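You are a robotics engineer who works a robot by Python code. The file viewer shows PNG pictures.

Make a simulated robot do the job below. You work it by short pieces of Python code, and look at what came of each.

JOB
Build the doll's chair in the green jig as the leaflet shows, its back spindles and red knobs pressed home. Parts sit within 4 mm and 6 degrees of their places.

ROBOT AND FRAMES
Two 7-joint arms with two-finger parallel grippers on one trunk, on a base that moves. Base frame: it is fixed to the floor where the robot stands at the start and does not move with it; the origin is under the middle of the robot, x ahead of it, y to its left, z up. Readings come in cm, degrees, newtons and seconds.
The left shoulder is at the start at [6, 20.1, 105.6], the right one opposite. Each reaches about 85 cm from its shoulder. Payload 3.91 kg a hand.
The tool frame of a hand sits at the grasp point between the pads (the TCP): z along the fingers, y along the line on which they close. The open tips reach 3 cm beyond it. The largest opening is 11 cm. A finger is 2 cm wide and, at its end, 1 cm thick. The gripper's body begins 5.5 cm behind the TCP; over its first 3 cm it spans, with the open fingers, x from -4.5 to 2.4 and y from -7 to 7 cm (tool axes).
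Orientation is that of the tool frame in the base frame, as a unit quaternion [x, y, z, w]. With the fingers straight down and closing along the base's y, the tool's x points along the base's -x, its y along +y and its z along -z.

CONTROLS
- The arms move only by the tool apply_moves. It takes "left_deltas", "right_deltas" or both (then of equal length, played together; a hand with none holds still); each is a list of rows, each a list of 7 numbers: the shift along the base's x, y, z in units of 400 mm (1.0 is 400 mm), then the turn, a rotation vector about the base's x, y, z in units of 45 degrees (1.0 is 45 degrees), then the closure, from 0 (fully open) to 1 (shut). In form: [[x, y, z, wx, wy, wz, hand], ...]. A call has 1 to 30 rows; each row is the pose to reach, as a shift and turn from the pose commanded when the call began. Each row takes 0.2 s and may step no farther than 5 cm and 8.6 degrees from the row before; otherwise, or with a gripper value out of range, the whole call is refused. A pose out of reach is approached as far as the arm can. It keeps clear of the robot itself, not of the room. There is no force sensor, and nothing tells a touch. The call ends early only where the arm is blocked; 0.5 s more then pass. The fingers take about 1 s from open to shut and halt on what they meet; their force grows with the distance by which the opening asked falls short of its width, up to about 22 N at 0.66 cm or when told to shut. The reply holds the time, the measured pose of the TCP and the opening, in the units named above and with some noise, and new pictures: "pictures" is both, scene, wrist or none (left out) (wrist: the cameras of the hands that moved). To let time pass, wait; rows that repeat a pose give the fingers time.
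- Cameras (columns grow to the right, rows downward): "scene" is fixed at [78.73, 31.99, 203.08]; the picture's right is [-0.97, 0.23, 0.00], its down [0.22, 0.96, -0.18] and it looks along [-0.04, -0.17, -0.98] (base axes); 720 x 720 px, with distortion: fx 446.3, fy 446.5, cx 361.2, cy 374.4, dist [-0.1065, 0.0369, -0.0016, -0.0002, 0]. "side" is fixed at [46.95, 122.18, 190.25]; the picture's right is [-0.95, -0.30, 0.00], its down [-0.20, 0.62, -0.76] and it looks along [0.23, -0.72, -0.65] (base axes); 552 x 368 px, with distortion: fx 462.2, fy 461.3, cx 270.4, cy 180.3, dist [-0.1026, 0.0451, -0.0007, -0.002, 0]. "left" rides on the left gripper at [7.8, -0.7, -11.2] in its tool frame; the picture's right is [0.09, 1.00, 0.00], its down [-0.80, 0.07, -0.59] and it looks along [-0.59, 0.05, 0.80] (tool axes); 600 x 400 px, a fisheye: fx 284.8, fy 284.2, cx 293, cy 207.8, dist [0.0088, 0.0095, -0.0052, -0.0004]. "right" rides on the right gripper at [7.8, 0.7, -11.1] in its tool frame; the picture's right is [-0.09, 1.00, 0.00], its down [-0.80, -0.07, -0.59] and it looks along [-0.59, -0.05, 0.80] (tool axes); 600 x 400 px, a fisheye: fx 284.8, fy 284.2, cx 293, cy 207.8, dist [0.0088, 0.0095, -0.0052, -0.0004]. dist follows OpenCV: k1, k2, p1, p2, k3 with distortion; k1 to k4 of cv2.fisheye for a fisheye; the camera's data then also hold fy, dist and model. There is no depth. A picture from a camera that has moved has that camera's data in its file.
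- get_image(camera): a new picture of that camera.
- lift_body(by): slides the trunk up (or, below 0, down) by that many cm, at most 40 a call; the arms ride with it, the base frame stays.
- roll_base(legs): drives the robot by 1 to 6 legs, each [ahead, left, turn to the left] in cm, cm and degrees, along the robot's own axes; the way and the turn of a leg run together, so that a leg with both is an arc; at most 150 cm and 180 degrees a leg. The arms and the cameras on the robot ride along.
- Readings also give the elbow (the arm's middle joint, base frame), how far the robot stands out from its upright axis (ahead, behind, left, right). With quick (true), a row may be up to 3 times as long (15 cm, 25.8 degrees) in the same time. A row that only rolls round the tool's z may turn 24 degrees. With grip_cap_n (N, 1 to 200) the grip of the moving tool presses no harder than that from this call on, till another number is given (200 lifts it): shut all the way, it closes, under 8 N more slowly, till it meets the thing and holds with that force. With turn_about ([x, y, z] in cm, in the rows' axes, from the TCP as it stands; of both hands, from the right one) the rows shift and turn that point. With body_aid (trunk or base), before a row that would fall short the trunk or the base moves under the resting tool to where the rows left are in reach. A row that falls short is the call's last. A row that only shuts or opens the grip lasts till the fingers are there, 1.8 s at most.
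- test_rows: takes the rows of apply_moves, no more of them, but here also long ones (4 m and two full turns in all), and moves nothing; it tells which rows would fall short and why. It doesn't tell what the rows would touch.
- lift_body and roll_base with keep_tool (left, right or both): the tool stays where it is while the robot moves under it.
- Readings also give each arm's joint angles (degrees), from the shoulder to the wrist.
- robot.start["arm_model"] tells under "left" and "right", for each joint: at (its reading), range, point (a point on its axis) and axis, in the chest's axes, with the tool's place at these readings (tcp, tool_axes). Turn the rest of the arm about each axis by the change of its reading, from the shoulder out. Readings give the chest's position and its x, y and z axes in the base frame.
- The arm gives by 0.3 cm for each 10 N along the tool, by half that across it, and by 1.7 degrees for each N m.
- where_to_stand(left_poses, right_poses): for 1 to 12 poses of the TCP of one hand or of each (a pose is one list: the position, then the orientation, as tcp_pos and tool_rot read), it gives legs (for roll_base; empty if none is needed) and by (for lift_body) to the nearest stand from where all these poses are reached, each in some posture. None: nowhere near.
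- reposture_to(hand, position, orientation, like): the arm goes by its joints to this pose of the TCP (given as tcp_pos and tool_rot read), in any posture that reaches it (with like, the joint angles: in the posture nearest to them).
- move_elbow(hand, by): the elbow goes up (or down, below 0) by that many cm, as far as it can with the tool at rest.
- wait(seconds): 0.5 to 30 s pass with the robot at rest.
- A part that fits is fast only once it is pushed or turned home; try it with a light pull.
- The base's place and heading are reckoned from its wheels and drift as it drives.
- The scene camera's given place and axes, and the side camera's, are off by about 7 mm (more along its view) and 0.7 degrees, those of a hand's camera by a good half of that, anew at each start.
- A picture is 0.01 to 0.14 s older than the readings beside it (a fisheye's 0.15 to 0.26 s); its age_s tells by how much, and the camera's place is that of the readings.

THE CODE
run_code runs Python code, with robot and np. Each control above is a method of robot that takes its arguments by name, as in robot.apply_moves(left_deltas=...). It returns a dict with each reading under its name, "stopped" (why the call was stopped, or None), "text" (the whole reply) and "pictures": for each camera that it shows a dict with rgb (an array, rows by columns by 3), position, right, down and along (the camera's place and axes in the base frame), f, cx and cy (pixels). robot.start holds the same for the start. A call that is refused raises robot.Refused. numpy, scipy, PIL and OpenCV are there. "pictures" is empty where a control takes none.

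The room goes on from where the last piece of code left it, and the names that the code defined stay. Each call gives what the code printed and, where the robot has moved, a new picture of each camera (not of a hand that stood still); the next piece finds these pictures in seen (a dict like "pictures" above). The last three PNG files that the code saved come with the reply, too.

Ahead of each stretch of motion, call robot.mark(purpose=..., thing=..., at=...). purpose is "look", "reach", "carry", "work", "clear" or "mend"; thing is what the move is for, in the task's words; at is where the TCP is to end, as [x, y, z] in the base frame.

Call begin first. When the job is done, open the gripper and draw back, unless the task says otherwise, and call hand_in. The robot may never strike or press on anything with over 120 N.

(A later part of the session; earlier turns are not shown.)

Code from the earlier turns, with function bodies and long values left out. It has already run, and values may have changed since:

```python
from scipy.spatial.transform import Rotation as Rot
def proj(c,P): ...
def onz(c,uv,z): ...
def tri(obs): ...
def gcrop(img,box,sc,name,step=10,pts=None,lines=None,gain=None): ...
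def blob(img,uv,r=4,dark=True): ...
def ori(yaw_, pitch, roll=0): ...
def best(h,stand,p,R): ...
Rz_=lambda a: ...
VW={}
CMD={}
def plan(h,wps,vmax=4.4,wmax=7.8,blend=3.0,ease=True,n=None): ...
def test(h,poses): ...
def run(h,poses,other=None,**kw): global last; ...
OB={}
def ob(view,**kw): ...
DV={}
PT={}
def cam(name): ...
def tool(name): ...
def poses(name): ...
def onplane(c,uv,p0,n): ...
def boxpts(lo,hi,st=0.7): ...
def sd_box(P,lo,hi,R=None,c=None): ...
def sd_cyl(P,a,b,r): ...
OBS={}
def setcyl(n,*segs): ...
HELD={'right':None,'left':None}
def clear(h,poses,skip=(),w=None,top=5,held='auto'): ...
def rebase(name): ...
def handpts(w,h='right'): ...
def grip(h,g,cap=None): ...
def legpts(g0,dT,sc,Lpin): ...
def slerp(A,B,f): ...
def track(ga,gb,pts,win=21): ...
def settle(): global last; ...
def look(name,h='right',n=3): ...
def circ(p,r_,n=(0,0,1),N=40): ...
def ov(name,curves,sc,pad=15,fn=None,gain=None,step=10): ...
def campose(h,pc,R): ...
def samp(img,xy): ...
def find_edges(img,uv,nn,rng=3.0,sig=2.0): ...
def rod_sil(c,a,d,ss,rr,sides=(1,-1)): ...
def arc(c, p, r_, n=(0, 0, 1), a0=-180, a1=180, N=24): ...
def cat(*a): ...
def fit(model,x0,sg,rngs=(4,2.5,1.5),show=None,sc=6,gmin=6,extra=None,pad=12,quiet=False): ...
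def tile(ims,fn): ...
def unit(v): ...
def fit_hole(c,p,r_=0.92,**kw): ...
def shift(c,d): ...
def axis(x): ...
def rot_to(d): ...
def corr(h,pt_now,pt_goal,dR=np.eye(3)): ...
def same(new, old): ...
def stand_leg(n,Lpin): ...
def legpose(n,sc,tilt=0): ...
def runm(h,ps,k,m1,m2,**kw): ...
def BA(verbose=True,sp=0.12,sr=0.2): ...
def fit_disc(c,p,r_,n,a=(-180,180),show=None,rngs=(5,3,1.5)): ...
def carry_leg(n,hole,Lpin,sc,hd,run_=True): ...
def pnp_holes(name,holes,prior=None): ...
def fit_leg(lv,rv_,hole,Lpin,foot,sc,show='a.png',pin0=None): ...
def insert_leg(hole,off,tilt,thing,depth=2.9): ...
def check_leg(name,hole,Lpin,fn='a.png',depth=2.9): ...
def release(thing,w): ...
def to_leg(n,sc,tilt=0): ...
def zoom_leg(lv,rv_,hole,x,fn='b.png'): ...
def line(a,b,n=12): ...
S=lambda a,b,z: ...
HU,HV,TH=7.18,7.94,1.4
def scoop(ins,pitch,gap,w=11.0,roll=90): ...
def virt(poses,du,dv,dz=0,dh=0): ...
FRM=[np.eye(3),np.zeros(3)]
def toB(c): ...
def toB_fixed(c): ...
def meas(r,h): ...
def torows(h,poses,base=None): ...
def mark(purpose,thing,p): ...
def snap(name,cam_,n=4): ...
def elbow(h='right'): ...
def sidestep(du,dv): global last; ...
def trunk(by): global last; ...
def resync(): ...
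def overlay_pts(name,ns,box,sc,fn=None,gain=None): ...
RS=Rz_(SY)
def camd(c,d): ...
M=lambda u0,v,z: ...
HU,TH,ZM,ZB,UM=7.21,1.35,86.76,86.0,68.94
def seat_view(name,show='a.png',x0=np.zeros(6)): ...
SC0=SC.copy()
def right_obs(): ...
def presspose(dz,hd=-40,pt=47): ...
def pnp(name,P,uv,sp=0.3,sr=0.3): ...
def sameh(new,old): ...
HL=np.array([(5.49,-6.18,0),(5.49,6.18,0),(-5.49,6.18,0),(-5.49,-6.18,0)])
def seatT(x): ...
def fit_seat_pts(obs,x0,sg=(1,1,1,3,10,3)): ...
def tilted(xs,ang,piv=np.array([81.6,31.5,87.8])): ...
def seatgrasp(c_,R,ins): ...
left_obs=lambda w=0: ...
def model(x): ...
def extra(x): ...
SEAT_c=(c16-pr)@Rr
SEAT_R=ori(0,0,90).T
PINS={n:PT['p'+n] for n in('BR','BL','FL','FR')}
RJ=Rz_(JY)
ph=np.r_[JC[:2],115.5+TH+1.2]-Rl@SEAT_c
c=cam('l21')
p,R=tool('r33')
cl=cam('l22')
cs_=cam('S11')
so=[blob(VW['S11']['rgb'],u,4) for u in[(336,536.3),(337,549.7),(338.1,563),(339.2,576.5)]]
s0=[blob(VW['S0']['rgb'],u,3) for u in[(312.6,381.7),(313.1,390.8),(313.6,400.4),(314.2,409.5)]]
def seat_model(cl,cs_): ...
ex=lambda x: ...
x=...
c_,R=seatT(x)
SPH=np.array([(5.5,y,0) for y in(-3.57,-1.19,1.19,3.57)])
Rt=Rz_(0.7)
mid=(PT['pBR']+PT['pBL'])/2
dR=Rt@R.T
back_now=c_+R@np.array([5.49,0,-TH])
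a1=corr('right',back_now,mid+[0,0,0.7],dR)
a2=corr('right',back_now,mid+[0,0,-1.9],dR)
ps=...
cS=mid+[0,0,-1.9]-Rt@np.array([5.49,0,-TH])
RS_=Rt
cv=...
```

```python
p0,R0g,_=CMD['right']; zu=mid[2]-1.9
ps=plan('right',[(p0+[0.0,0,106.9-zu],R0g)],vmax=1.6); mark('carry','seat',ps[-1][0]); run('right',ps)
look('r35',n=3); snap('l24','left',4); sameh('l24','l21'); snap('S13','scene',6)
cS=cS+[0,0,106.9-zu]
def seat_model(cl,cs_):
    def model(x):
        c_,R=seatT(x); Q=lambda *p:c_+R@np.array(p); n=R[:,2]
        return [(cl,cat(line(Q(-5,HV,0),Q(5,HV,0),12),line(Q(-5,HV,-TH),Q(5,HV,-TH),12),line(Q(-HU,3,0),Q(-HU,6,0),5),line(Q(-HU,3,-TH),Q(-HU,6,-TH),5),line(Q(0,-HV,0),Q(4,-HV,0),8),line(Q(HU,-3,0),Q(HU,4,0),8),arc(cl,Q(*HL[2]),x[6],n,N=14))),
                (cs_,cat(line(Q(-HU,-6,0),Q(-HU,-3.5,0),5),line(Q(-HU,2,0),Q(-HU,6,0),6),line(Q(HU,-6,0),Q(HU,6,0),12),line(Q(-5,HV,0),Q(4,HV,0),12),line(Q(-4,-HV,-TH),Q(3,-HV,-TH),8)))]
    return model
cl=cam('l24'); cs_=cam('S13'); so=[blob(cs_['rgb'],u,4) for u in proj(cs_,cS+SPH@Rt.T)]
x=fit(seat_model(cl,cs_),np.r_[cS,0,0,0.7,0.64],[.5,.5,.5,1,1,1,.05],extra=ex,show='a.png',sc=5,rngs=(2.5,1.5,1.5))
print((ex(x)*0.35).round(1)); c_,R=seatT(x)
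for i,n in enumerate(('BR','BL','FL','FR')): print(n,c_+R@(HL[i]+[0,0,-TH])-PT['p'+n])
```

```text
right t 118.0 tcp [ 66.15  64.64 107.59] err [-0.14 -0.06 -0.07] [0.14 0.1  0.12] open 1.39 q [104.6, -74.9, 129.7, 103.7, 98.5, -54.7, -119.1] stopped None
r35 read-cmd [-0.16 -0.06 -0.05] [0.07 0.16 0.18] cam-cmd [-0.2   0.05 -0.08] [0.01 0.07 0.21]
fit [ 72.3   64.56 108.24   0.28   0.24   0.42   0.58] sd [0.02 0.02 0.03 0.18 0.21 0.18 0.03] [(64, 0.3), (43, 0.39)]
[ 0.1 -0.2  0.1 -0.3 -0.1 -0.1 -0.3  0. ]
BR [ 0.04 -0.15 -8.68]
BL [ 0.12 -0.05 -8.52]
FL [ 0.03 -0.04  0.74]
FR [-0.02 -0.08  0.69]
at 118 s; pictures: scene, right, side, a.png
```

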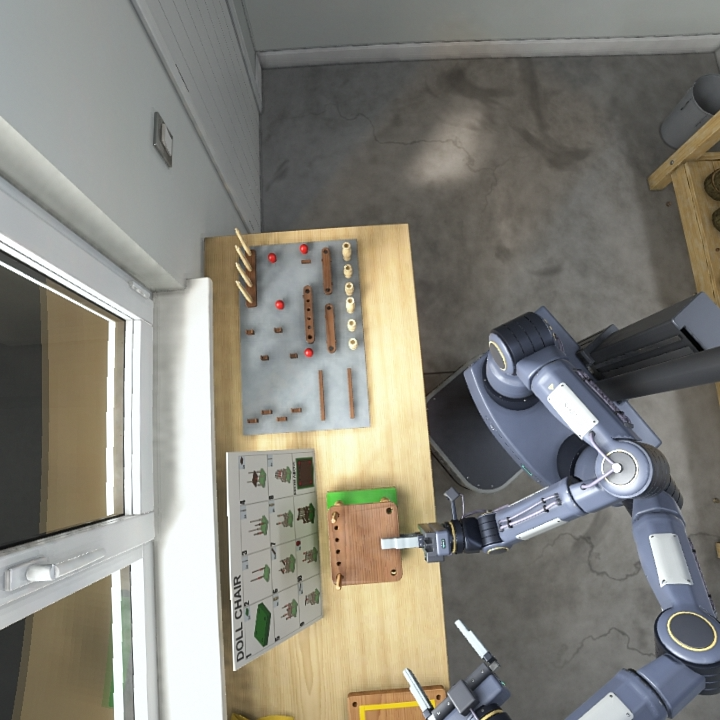

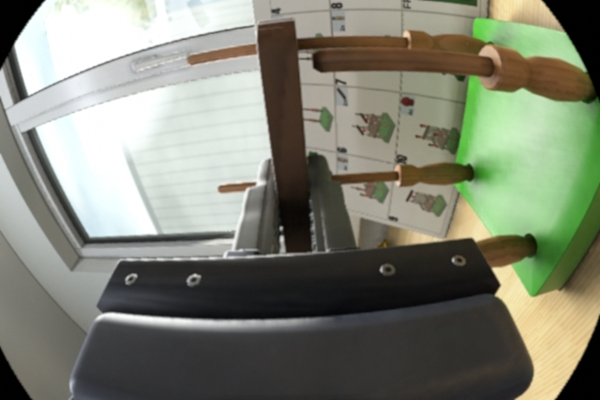

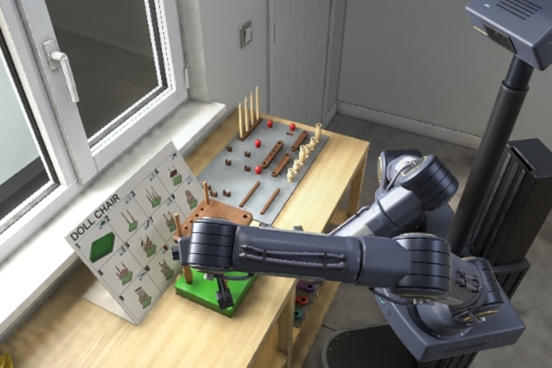

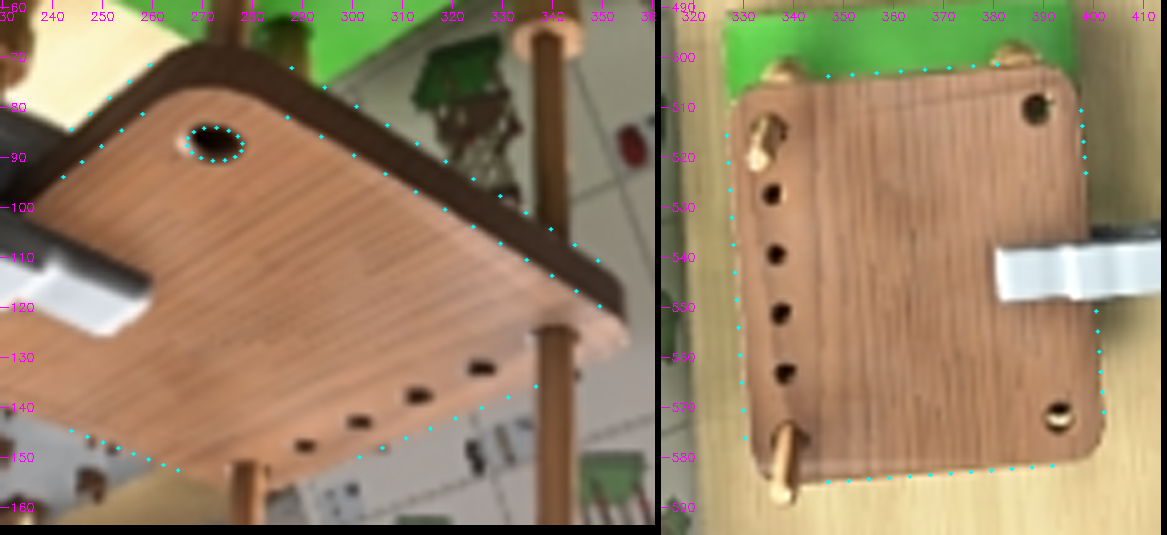

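```python
p0,R0g,_=CMD['right']
zs=[0.3,0.7,1.1,1.6,2.4,3.6,5.0,6.3,7.3,7.9,8.3,8.6]
ps=[(p0+[0,0.05,-z],R0g,1) for z in zs]; print(test('right',ps))
mark('carry','seat',ps[-1][0]); run('right',ps)
look('r36',n=3); snap('l25','left',4); sameh('l25','l21')
_=gcrop(VW['r36']['rgb'],(200,0,480,260),4,'a.png')
```

```text
every row is in reach
right t 121.3 tcp [66.31 64.5  98.88] err [ 0.02 -0.26 -0.18] [0.07 0.16 0.18] open 1.39 q [112.1, -83.9, 138.6, 100.0, 95.8, -60.7, -108.8] stopped None
r36 read-cmd [ 0.03 -0.27 -0.17] [0.07 0.16 0.18] cam-cmd [-0.1  -0.09 -0.12] [-0.06  0.18  0.24]
at 122 s; pictures: scene, right, side, a.png
```

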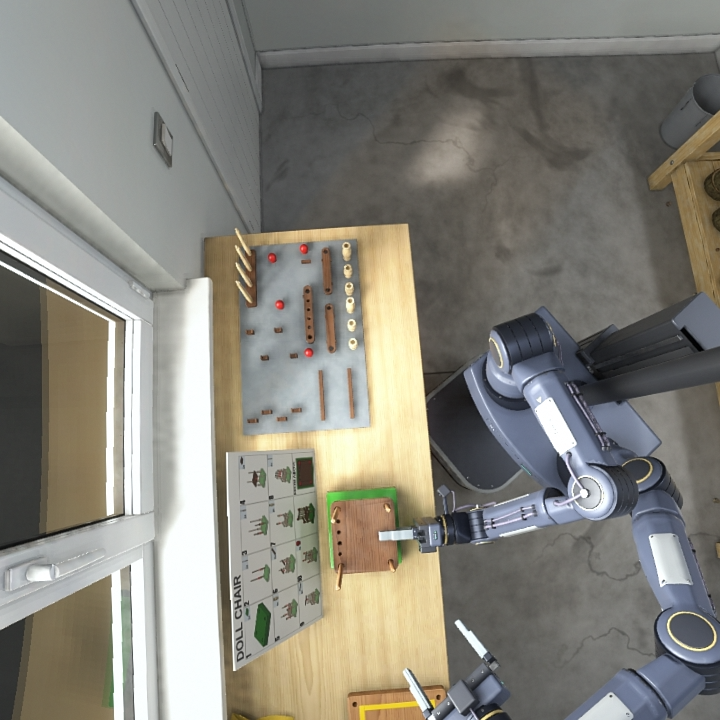

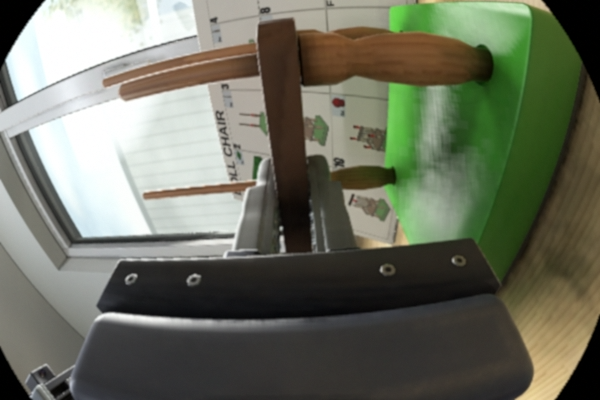

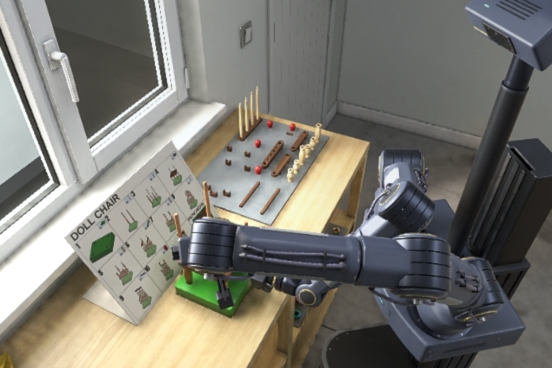

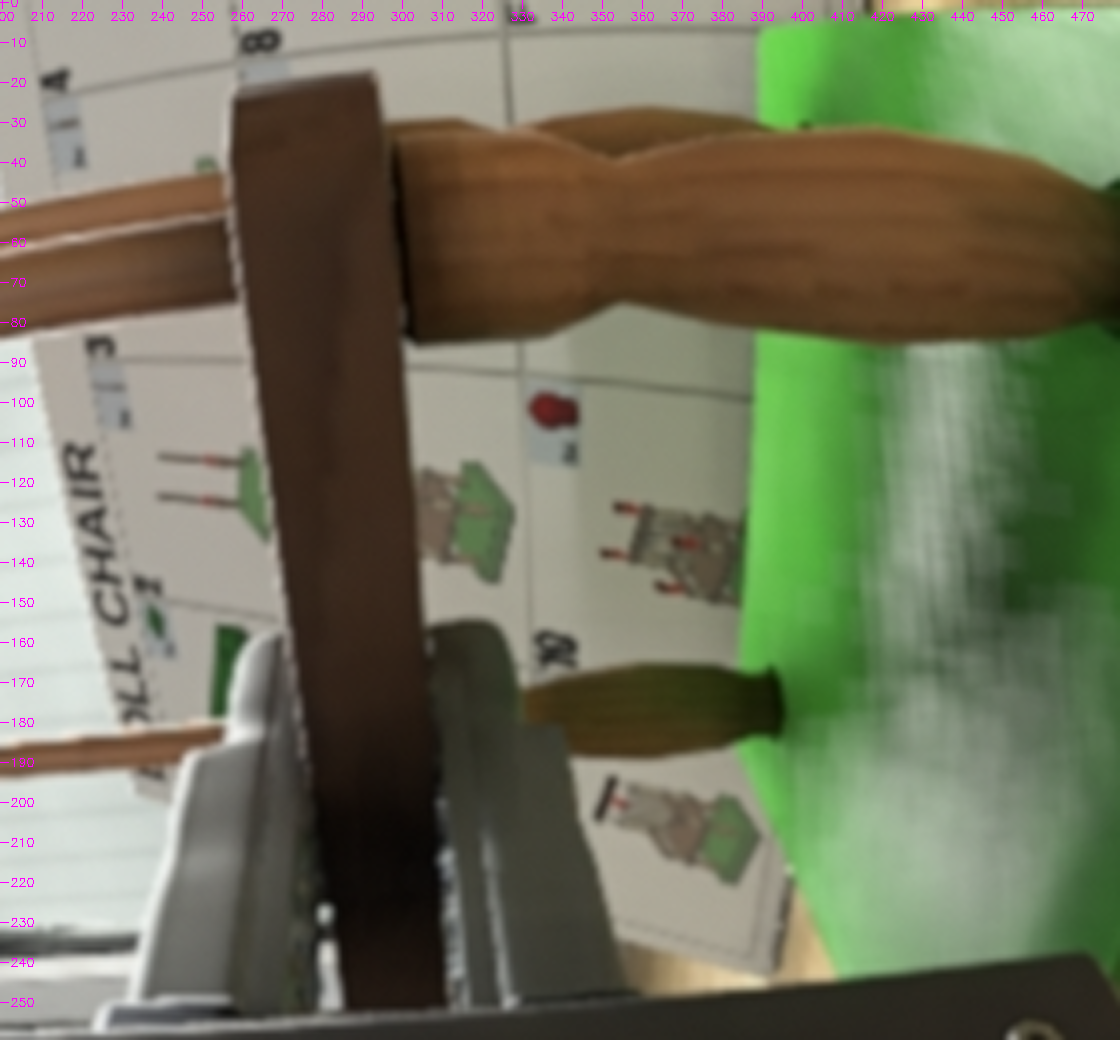

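```python
release('seat',3.6)
SEATC=np.array([72.29,64.6,99.62]); OBS['seatP']=lambda P:sd_box(P,(-HU,-HV,-1.4),(HU,HV,0),RJ,SEATC); OBS.pop('bar')
tile([gcrop(VW['r17']['rgb'],(510,40,600,145),7,None,gain=1.8),gcrop(VW['l17']['rgb'],(0,100,70,235),6,None,gain=1.8)],'a.png')
c=cam('r17'); t6=PT['t6']; print(t6)
def prof_curves(c,base,prof,d=np.array([0,0,1.])):
    ss,rr=np.array(prof).T; P,_=rod_sil(c,base,d,ss,rr); n=len(ss); return [P[:n],P[n:]]
PROF=[(0,1.0),(0.85,1.0),(1.15,0.8),(1.8,1.03),(2.5,1.1),(3.2,1.03),(3.85,0.8),(4.15,1.0),(5,1.0)]
b=t6*[1,1,0]+[0,0,ZM]
_=ov('r17',prof_curves(c,b,PROF)+[circ(b+[0,0,z],r_) for z,r_ in((0,1),(5,1),(4.15,1),(5,.62))],10,fn='b.png',gain=1.8)
```

```text
right t 122.5 tcp [66.31 64.71 98.97] err [ 0.02 -0.05 -0.09] [-0.03  0.03  0.18] open 3.58 q [112.6, -83.6, 139.2, 99.8, 95.4, -61.3, -108.8] stopped None
[72.16 18.72 91.6 ]
at 123 s; pictures: scene, right, side, a.png, b.png
```

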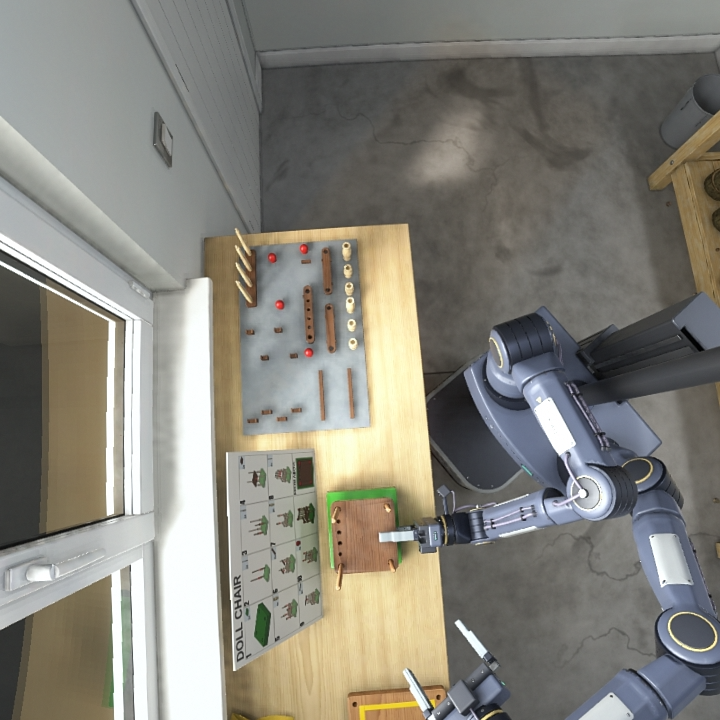

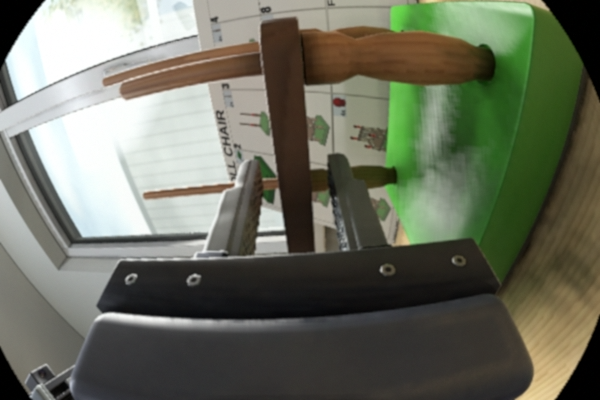

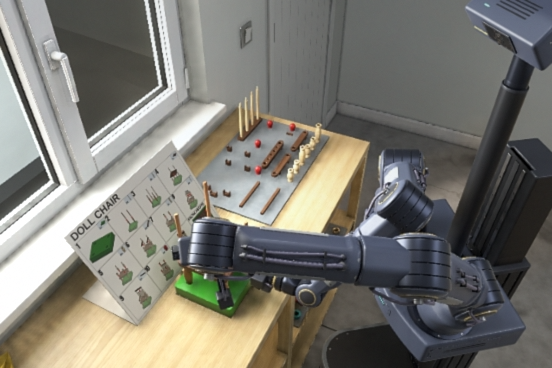

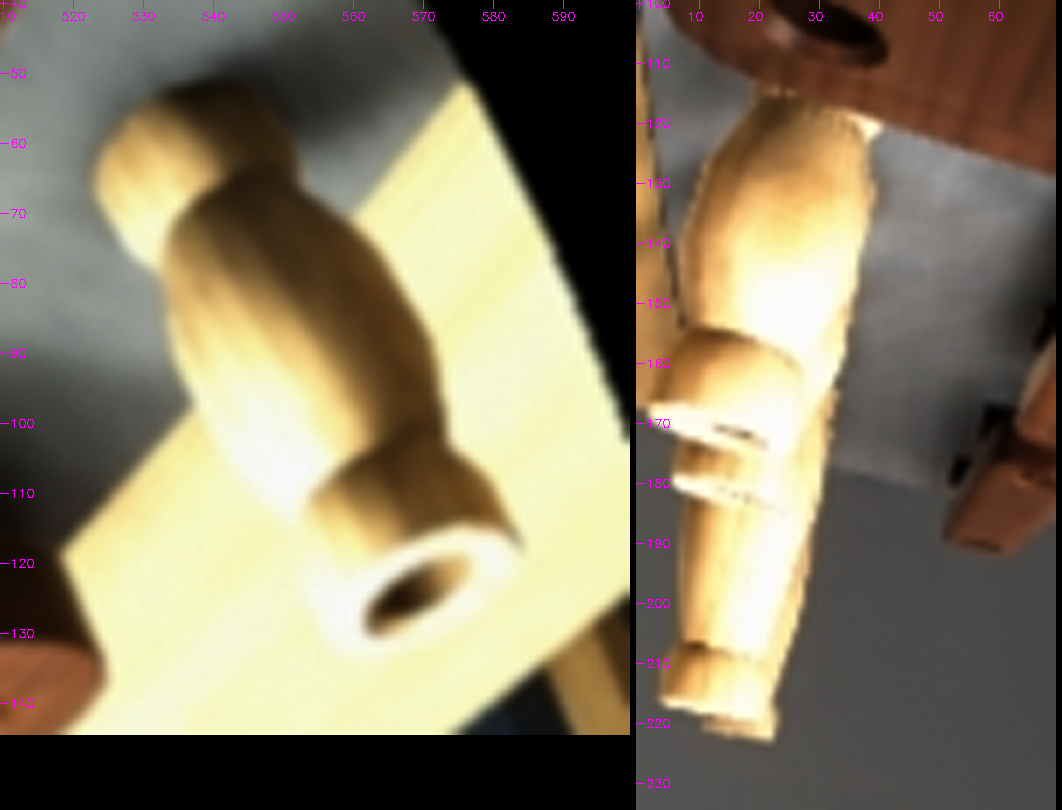

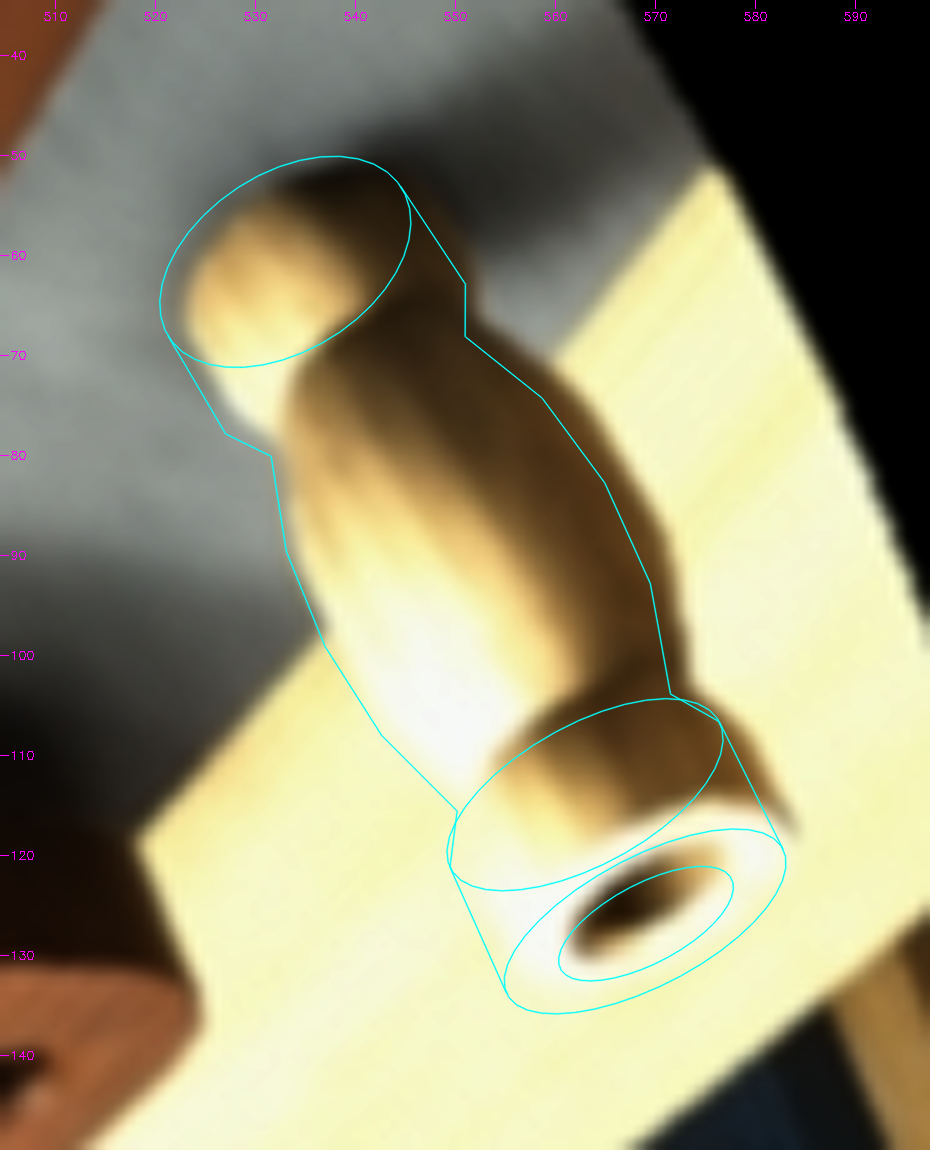

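```python
PS=38; ZG=1.5
def sleevepose(n,hd=0,hgt=2.42):
    R=ori(hd,PS); p=PT[n]*[1,1,0]+[0,0,ZM+hgt]; return p-ZG*R[:,2],R
p0,R0g,g=CMD['right']
for hd in(0,-15):
    pg,Rg=sleevepose('t6',hd); ph=pg-Rg[:,2]*5+[0,0,0.5]
    for zt in(108,116,124):
        wps=[(p0-5.5*RJ[:,0],R0g),((61,52,(zt+100)/2+2),slerp(R0g,Rg,0.35)),((63,34,zt),slerp(R0g,Rg,0.8)),(ph+[-1,1,5],Rg),(ph,Rg)]
        ps=plan('right',wps,blend=2.5); print(hd,zt,len(ps),test('right',ps+[(pg,Rg,g)])[:260])
clear('right',ps)
```

```text
0 108 18 right hand would fall short: row 11, 12, 13, 14, 15, 16, 17, 18, 19 (row 11: joint 4 at its end (1 is at the shoulder); short by 3.4 cm and 7.0 degrees; another posture of the arm reaches the last pose; with body_aid the robot looks for a place from which the 
0 116 19 right hand would fall short: row 10, 11, 12, 13, 14, 15, 16, 17, 18, 19, 20 (row 10: the arm would meet the robot's body; short by 3.5 cm and 8.0 degrees; another posture of the arm reaches the last pose; with body_aid the robot looks for a place from which th
0 124 21 right hand would fall short: row 8, 9, 10, 11, 12, 13, 14, 15, 16, 17, 18, 19, 20, 21, 22 (row 8: joint 7 at its end (1 is at the shoulder); short by 0.7 cm and 2.0 degrees; another posture of the arm reaches the last pose; with body_aid the robot looks for a 
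-15 108 17 right hand would fall short: row 10, 11, 12, 13, 14, 15, 16, 17, 18 (row 10: the arm would meet the robot's body; short by 0.4 cm and 1.0 degrees; another posture of the arm reaches the last pose; with body_aid the robot looks for a place from which the rows a
-15 116 18 right hand would fall short: row 9, 10, 11, 12, 13, 14, 15, 16, 17, 18, 19 (row 9: joint 7 at its end (1 is at the shoulder); short by 3.5 cm and 9.0 degrees; another posture of the arm reaches the last pose; with body_aid the robot looks for a place from whic
-15 124 20 right hand would fall short: row 8, 9, 10, 11, 12, 13, 14, 15, 16, 17, 18, 19, 20, 21 (row 8: joint 7 at its end (1 is at the shoulder); short by 2.6 cm and 6.0 degrees; another posture of the arm reaches the last pose; with body_aid the robot looks for a plac
clear: [(('finger', 'seatP'), np.float64(0.46), 1), (('finger', 't6'), np.float64(1.78), 19), (('finger', 'legjFR'), np.float64(2.39), 3), (('finger', 't5'), np.float64(2.9), 19), (('finger', 'legjFL'), np.float64(3.8), 0)] rows 20
at 123 s; pictures: scene, side
```

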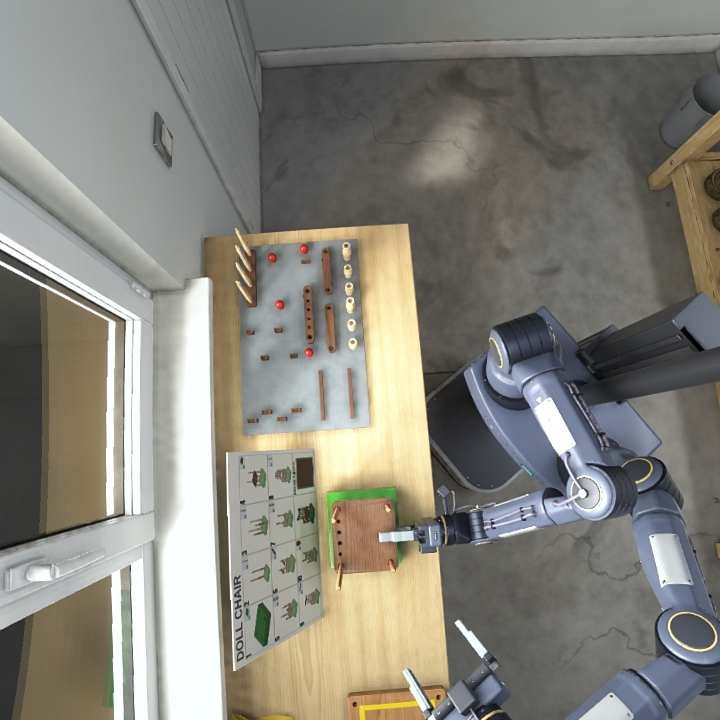

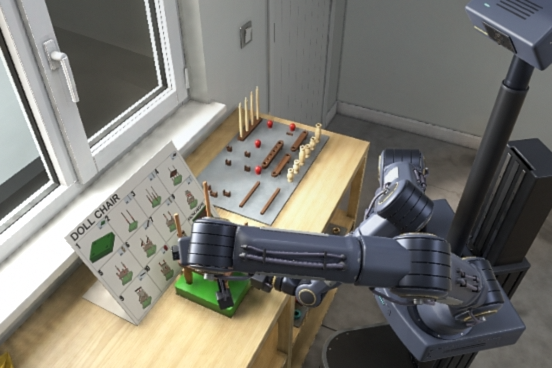

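```python
PS=45
def sleevepose(n,hd=0,hgt=2.42):
    R=ori(hd,PS,180); p=PT[n]*[1,1,0]+[0,0,ZM+hgt]; return p-ZG*R[:,2],R
for hd in(0,-15):
    pg,Rg=sleevepose('t6',hd); ph=pg-Rg[:,2]*5+[0,0,0.5]
    for um,zt,pt in((74,108,55),(78,112,65),(72,104,70),(80,106,50)):
        Rm=ori(5,pt,175)
        wps=[(p0-5.5*RJ[:,0],R0g),((60,53,104),slerp(R0g,Rm,0.4)),((um,38,zt),Rm),(ph+[2,2,5],slerp(Rm,Rg,0.7)),(ph,Rg)]
        ps=plan('right',wps,blend=2.5); print(hd,um,zt,pt,len(ps),test('right',ps+[(pg,Rg,g)])[:200])
clear('right',ps)
print(best('right',(20.0,38.3,35.7,110.5),pg,Rg))
```

```text
0 74 108 55 21 every row is in reach
0 78 112 65 22 every row is in reach
0 72 104 70 21 right hand would fall short: row 20, 21, 22 (row 20: joint 1, 7 at its end (1 is at the shoulder); short by 3.1 cm and 4.0 degrees; another posture of the arm reaches the last pose; with body_aid the 
0 80 106 50 21 right hand would fall short: row 20, 21, 22 (row 20: joint 1, 7 at its end (1 is at the shoulder); short by 4.2 cm and 2.0 degrees; another posture of the arm reaches the last pose; with body_aid the 
-15 74 108 55 21 every row is in reach
-15 78 112 65 22 every row is in reach
-15 72 104 70 21 right hand would fall short: row 20, 21, 22 (row 20: joint 1 at its end (1 is at the shoulder); short by 3.8 cm and 7.0 degrees; another posture of the arm reaches the last pose; with body_aid the rob
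-15 80 106 50 21 right hand would fall short: row 19, 20, 21, 22 (row 19: joint 1, 5 at its end (1 is at the shoulder); short by 1.2 cm and 1.0 degrees; another posture of the arm reaches the last pose; with body_aid 
clear: [(('finger', 'seatP'), np.float64(0.81), 1), (('finger', 't6'), np.float64(1.68), 20), (('finger', 'legjFR'), np.float64(2.46), 4), (('finger', 't5'), np.float64(2.69), 20), (('finger', 'legjFL'), np.float64(3.8), 0)] rows 21
(np.float64(21.571740113219974), np.float64(10.503250412501899), array([-18.68, 103.85, -94.98, 141.5 , 149.06,  73.5 , -77.94]))
at 123 s; pictures: scene, side
```

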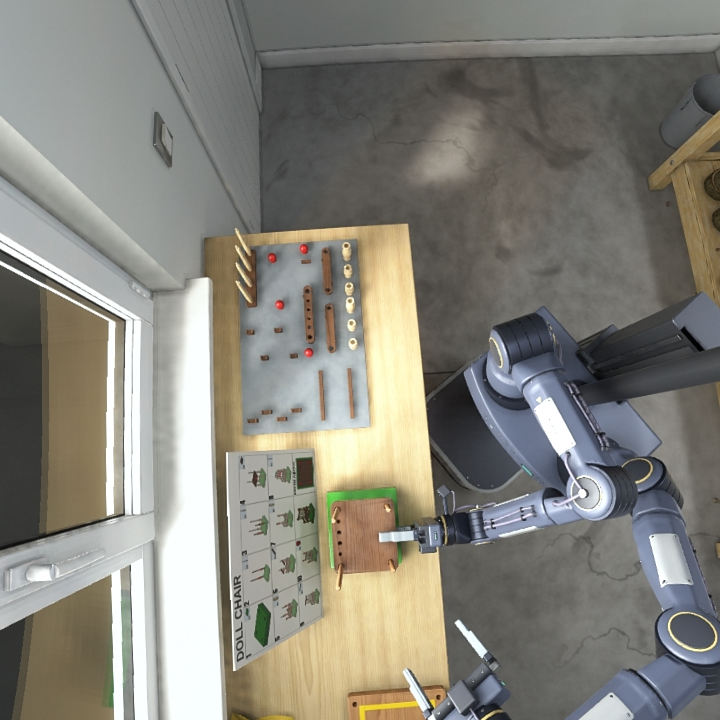

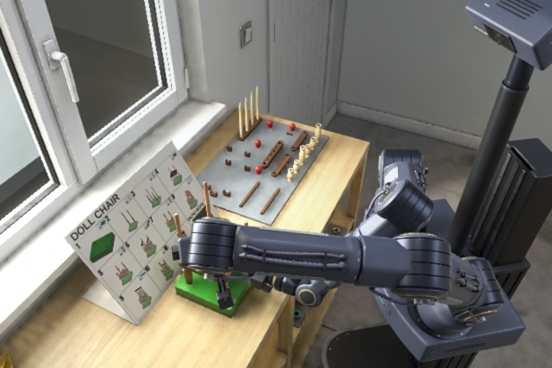

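```python
res_={}
for hd in(0,12):
    pg,Rg=sleevepose('t6',hd); ph=pg-Rg[:,2]*2+[0,0,3.2]
    for um,zt,pt in((74,108,55),(76,111,60),(73,110,58)):
        Rm=ori(5,pt,175)
        wps=[(p0-5.5*RJ[:,0],R0g),((60,53,104),slerp(R0g,Rm,0.4)),((um,38,zt),Rm),(ph+[1,2,5],slerp(Rm,Rg,0.7)),(ph,Rg)]
        ps=plan('right',wps,blend=2.5); res_[hd,um]=ps; print(hd,um,zt,pt,len(ps),test('right',ps+[(pg,Rg,g),(pg+[0,0,12],Rg,g)])[:200])
ps=res_[12,76]; clear('right',ps)
```

```text
0 74 108 55 21 every row is in reach
0 76 111 60 21 every row is in reach
0 73 110 58 21 every row is in reach
12 74 108 55 21 every row is in reach
12 76 111 60 22 every row is in reach
12 73 110 58 21 every row is in reach
clear: [(('finger', 'seatP'), np.float64(0.83), 1), (('finger', 't5'), np.float64(0.86), 21), (('finger', 't6'), np.float64(0.89), 21), (('finger', 'legjFR'), np.float64(2.39), 4), (('finger', 'legjFL'), np.float64(3.8), 0)] rows 22
at 123 s; pictures: scene, side
```

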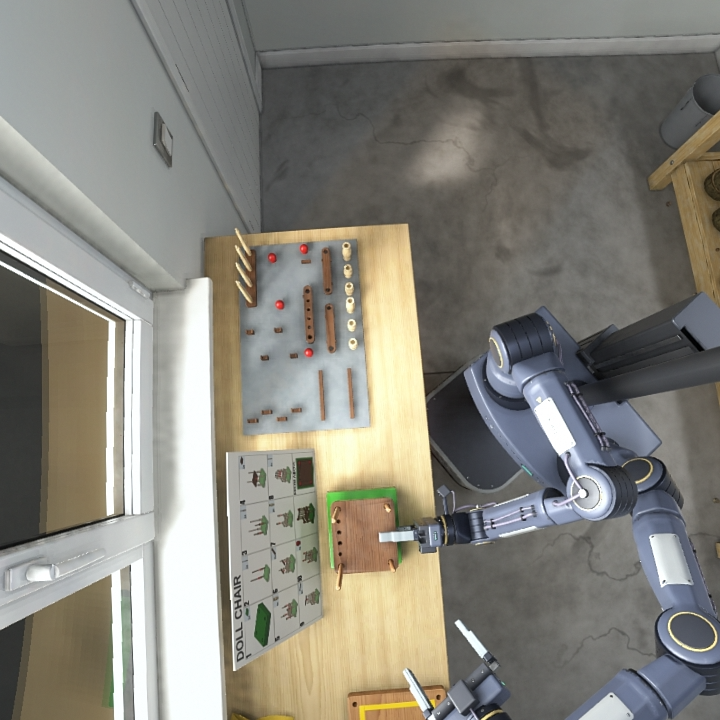

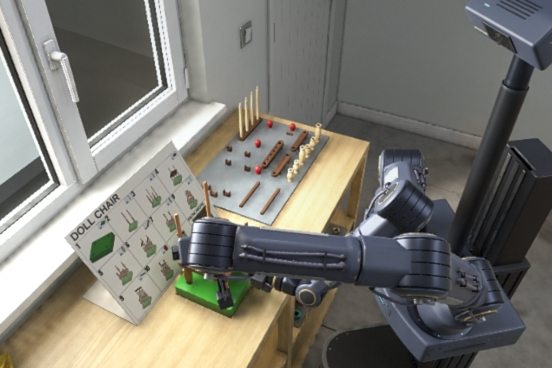

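```python
FRM[1]=np.array([-0.2,0.03,-0.07]); CMD['right'][0]=CMD['right'][0]+[-0.25,-0.1,-0.17]; p0,R0g,g=CMD['right']
pg,Rg=sleevepose('t6',6); ph=pg-Rg[:,2]*2+[0,0,4.0]; Rm=ori(5,58,175)
wps=[(p0-5.5*RJ[:,0],R0g),((60,53,104),slerp(R0g,Rm,0.4)),((75,38,110),Rm),(ph+[1,2,4],slerp(Rm,Rg,0.7)),(ph,Rg)]
ps=plan('right',wps,blend=2.5); t=test('right',ps+[(pg,Rg,g)]); print(t)
if 'every' in t:
    mark('reach','short sleeve',ph); run('right',ps); print(elbow())
    c=look('r37',n=4); snap('l26','left',4); sameh('l26','l21'); snap('S14','scene',8)
    HS,HLG=4.84,7.68
    PROF=[(0,1.0),(0.8,1.0),(1.1,0.8),(1.75,1.03),(2.42,1.1),(3.1,1.03),(3.74,0.8),(4.04,1.0),(4.84,1.0)]
    cv=[]
    for n in('t6','t5','t4','t3','t2'): b=PT[n]*[1,1,0]+[0,0,ZM]; cv+=[circ(b,1),circ(PT[n],1),circ(PT[n],0.6)]
    _=gcrop(c['rgb'],(50,0,400,260),4,'a.png',lines=[proj(c,q) for q in cv],gain=1.3)
```

```text
every row is in reach
right t 127.8 tcp [69.54 18.57 95.77] err [-0.16  0.11  0.12] [-0.19  0.31 -0.16] open 3.58 q [127.7, 52.3, 92.0, 143.3, 45.9, -45.2, -102.4] stopped None
[ 38.31  -6.38 122.85]
r37 read-cmd [-0.15  0.12  0.13] [-0.19  0.31 -0.16] cam-cmd [-0.16  0.13  0.09] [-0.24  0.09 -0.23]
at 128 s; pictures: scene, right, side, a.png
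```

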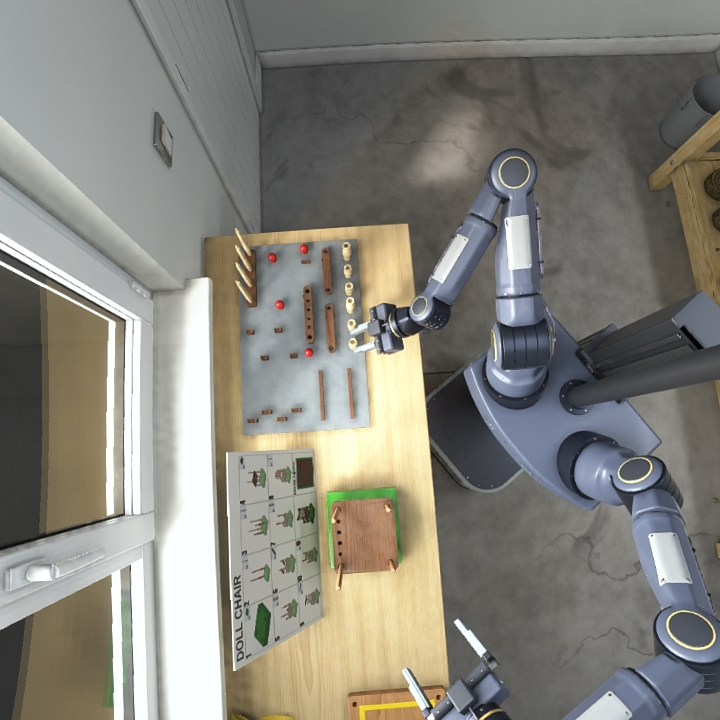

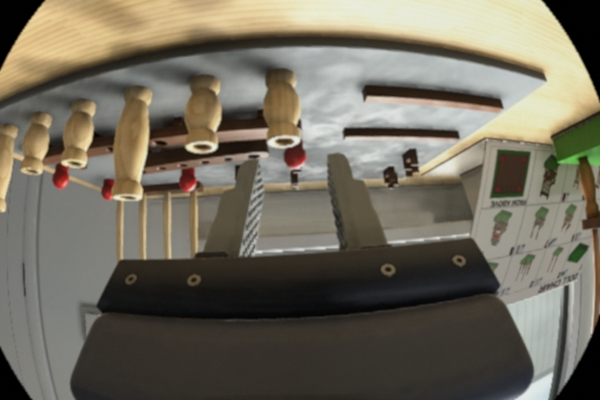

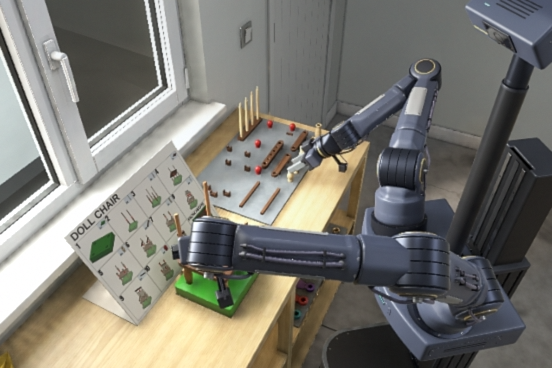

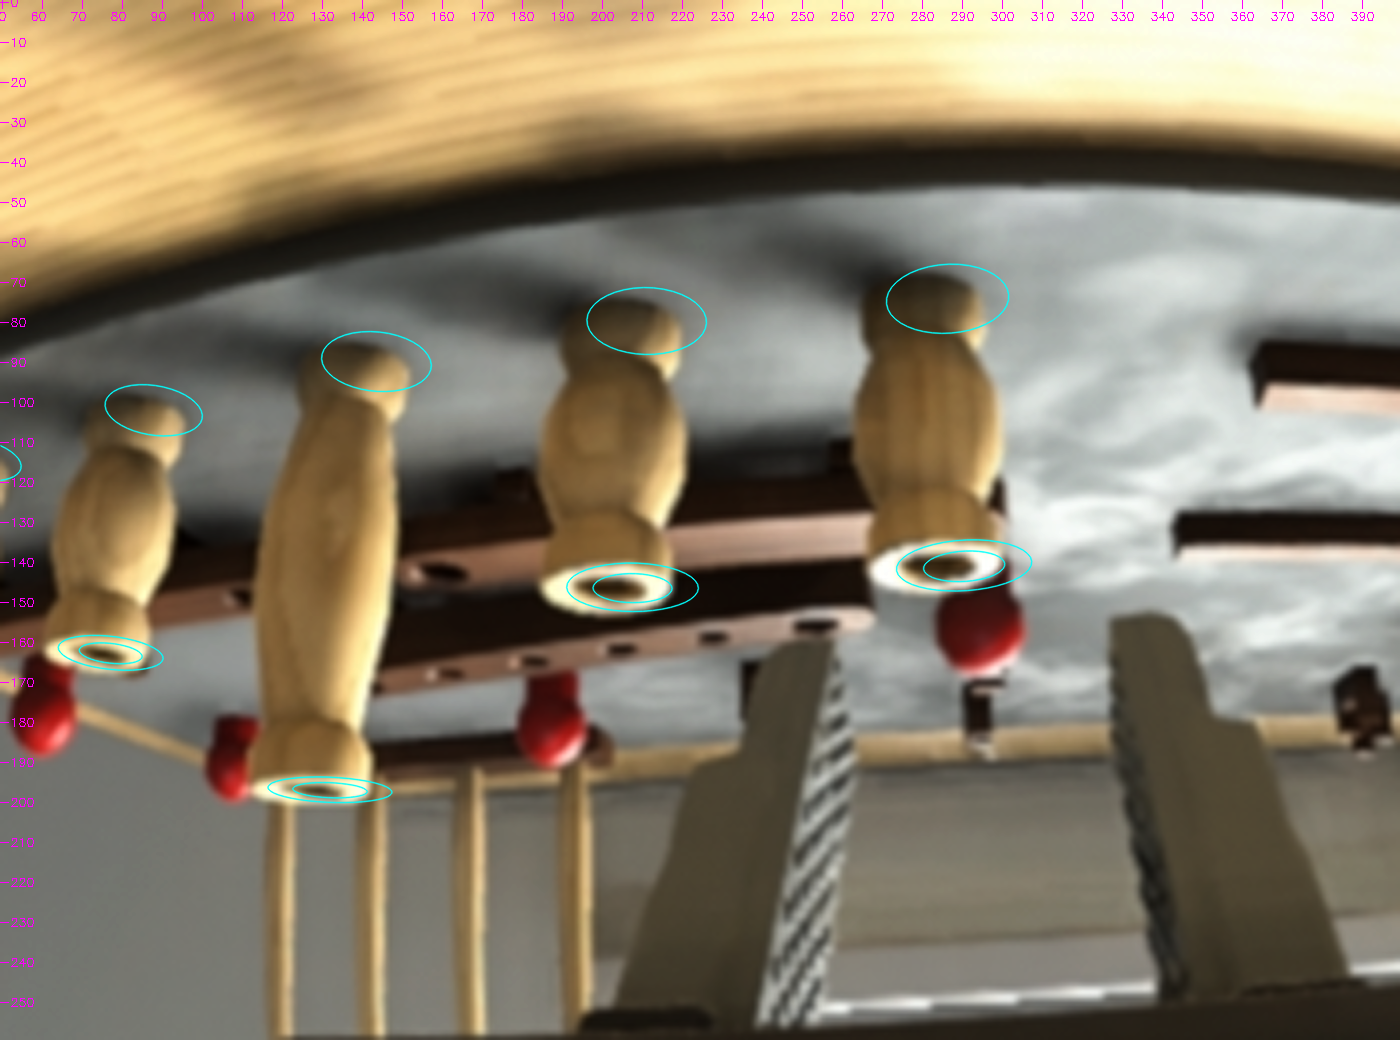

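```python
def lathe(c,base,d,prof,idx=None,sides=(1,-1),k=1):
    """silhouette points of a turned part, at the middles of its profile segments"""
    prof=np.array(prof); Q=[];Tn=[]
    for i in (idx if idx is not None else range(len(prof)-1)):
        (s0,r0),(s1,r1)=prof[i],prof[i+1]; m=(r1-r0)/(s1-s0)
        for f in (np.arange(k)+.5)/k:
            s_=s0+f*(s1-s0); r_=r0+f*(r1-r0); P=base+s_*d; w=c['position']-P; hgt=w@d; w=w-hgt*d; D=np.linalg.norm(w); w/=D; n=np.cross(d,w); cs=(r_+m*hgt)/D
            if abs(cs)>0.98: cs=np.clip(cs,-.98,.98)
            for sg in sides:
                e=cs*w+sg*np.sqrt(1-cs*cs)*n; Q.append(P+r_*e); Tn.append(unit(d+m*e))
    return np.array(Q),np.array(Tn)
UP=np.array([0,0,1.])
c=cam('r37')
tops=dict(t6=(283.7,140.6),t5=(201.5,146.4),t4=(127.3,197),t3=(74,162.7))
for n,uv in tops.items():
    q=onz(c,uv,PT[n][2])[0]; q=tri([(c,np.array(uv)),(dict(c,position=PT[n]+[0,0,50]),proj(dict(c,position=PT[n]+[0,0,50]),PT[n])[0])])[0] if False else onplane(c,uv,PT[n],np.array([1.,0,0]))[0]
    x=fit(lambda x:[(c,arc(c,q+[0,x[0],x[1]],x[2],N=28))],[0,0,1.0],[.3,.3,.05],quiet=True,rngs=(2,1.5,1.5)); OB[n]['r37']=proj(c,q+[0,x[0],x[1]])[0]; print(n,OB[n]['r37'],x)
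ob('r37',rL=(253.6,156),a2R=(159.5,142.8),a1L=(110.5,149),lfBR=(487,139.5),k3=(187.5,181.5),k4=(294.5,156.5),k1=(108,190.5),k2=(60.3,178.3)); VW['r37']['loose']=True
BA(False); print(DV['r37'],{n:(proj(cam('r37'),PT[n])[0]-OB[n]['r37']).round(1).tolist() for n in OB if 'r37' in OB[n]})
print({n:PT[n] for n in('t1','t2','t3','t4','t5','t6','k1','k2','k3','k4','rL','rR','a2R','a2L','a1R','a1L')})
c=cam('r37')
def model(x):
    b=np.array([x[0],x[1],ZM]); pr=[(0,x[2]),(0.8,x[2]),(1.1,0.8),(1.75,x[3]-.07),(2.42,x[3]),(3.1,x[3]-.07),(3.74,0.8),(4.04,x[2]),(x[4],x[2])]
    return [(c,cat(lathe(c,b,UP,pr,[0,3,4,7],k=3),arc(c,b,x[2],UP,-70,70,8),arc(c,b+[0,0,x[4]],x[2],N=20)))]
x=fit(model,[*PT['t6'][:2],1,1.1,4.84],[.3,.3,.1,.1,.2],show='a.png',sc=8)
```

```text
t6 [283.21 141.65] [-0.03  0.07  0.99]
t5 [201.39 147.23] [-0.01  0.05  1.  ]
t4 [127.59 196.85] [ 0.02 -0.01  0.97]
t3 [ 73.3  163.31] [-0.06  0.04  0.99]
[ 0.08  0.38 -0.02 -0.17  0.23 -0.17] {'t3': [-0.1, -0.0], 't4': [-0.2, 0.1], 't5': [-0.0, -0.0], 't6': [0.3, 0.1], 'k1': [0.1, 0.0], 'k2': [0.0, -0.0], 'k3': [-0.1, 0.1], 'k4': [-0.1, 0.1], 'lfBR': [0.0, -0.7], 'a2R': [0.1, -0.1], 'a1L': [0.6, -0.0], 'rL': [-0.6, -0.0]}
{'t1': array([72.43, -6.38, 94.36]), 't2': array([72.36, -1.32, 91.6 ]), 't3': array([72.32,  3.74, 91.61]), 't4': array([72.28,  8.79, 94.36]), 't5': array([72.21, 13.72, 91.61]), 't6': array([72.17, 18.66, 91.6 ]), 'k1': array([92.67, -7.04, 88.43]), 'k2': array([83.94, -8.98, 88.6 ]), 'k3': array([90.92,  6.52, 88.54]), 'k4': array([83.72, 19.99, 88.53]), 'rL': array([83.26, 15.85, 88.42]), 'rR': array([83.63,  3.06, 88.44]), 'a2R': array([77.99,  8.19, 88.45]), 'a2L': array([77.81, 19.14, 88.45]), 'a1R': array([78.03, -7.75, 88.45]), 'a1L': array([77.97,  3.13, 88.45])}
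fit [72.34 18.64  0.98  1.16  4.77] sd [0.03 0.01 0.01 0.02 0.02] [(51, 0.36)]
at 128 s; pictures: a.png
```

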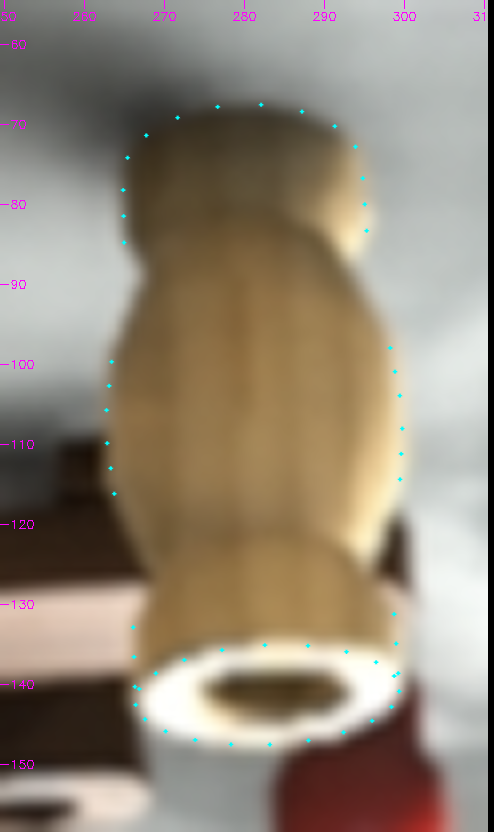

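```python
HS=4.8; PROF=[(0,0.98),(0.8,0.98),(1.1,0.8),(1.75,1.09),(2.4,1.16),(3.05,1.09),(3.7,0.8),(4.0,0.98),(4.8,0.98)]
rebase('r37'); PT['t6'][0]=72.25
pg,Rg=sleevepose('t6',6,2.4); print(pg-CMD['right'][0])
ps=plan('right',[(pg+[-0.4,0,2],Rg),(pg,Rg)],vmax=2.0,blend=0.8); clear('right',ps); t=test('right',ps); print(t)
if 'every' in t:
    mark('reach','short sleeve',pg); run('right',ps); grip('right',1.0)
    look('r38')
    dS_=Rg.T@UP
    def hold_sleeve(n,H,hgt,Rg):
        d=Rg.T@UP; b=np.array([0,0,ZG])-hgt*d; HELD['right']=(b+np.arange(1.1,H-1.0,0.6)[:,None]*d,1.16); OBS.pop(n,None); return b,d
    bT,dS_=hold_sleeve('t6',HS,2.4,Rg)
    def carry_sleeve(pin,hd,bT,gap=1.0):
        Rp=ori(hd,PS,180); phov=PT['p'+pin]+[0,0,gap]-Rp@bT; p0,R0g=CMD['right'][:2]; zt=max(phov[2]+2,112)
        wps=[(p0+[0,0,5],R0g),(p0+[2,4,13],slerp(R0g,Rp,0.2)),((71,46,zt-1),slerp(R0g,Rp,0.7)),(phov+[-1.5,-3,1.5],Rp),(phov,Rp)]
        ps=plan('right',wps,blend=2.5); clear('right',ps[1:],w=2.3,top=6); t=test('right',ps+[(phov+[0,0,100-PT['p'+pin][2]-gap],Rp,1)]); print(t); return ps,t
    ps,t=carry_sleeve('BL',30,bT)
    Rp=ps[-1][1]; clear('right',[(ps[-1][0]+[0,0,z],Rp,1) for z in(0,-4,-8,-12,-16.9)],w=3.6,held=None,top=8,skip=['t5','t4','mat'])
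```

```text
[ 1.57 -0.42 -5.52]
clear: [(('finger', 't5'), np.float64(0.42), 3), (('finger', 't6'), np.float64(0.48), 3), (('finger', 'mat'), np.float64(0.63), 3), (('finger', 'bench'), np.float64(1.39), 3), (('body', 't4'), np.float64(3.72), 3)] rows 4
every row is in reach
right t 129.5 tcp [71.11 18.18 89.88] err [-0.09 -0.37 -0.34] [ 0.35 -0.28  0.52] open 3.58 q [121.2, 64.8, 78.6, 138.8, 31.2, -48.0, -103.7] stopped None
right t 130.3 tcp [71.11 18.19 89.9 ] err [-0.08 -0.36 -0.32] [ 0.33 -0.13  0.52] open 2.19 q [121.2, 64.7, 78.7, 138.8, 31.4, -48.0, -103.7] stopped None
r38 read-cmd [-0.09 -0.36 -0.32] [ 0.33 -0.13  0.52] cam-cmd [-0.2  -0.27 -0.22] [ 0.22 -0.26  0.27]
clear: [(('held', 'legjBL'), np.float64(1.08), 15), (('finger', 't5'), np.float64(1.71), 0), (('finger', 'legjBL'), np.float64(1.88), 15), (('held', 't5'), np.float64(2.86), 0), (('held', 'mat'), np.float64(3.07), 0), (('finger', 'legjBR'), np.float64(3.37), 12)] rows 16
every row is in reach
clear: [(('finger', 'seatP'), np.float64(0.55), 4), (('body', 'legjFL'), np.float64(0.94), 4), (('body', 'legjBL'), np.float64(1.19), 3), (('finger', 'legjBL'), np.float64(1.25), 1), (('cam', 'legjFR'), np.float64(3.18), 4), (('finger', 'legjFL'), np.float64(3.3), 4), (('cam', 'seatP'), np.float64(3.68), 4), (('wrist', 'legjFL'), np.float64(3.92), 4)] rows 5
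at 131 s; pictures: scene, right, side
```

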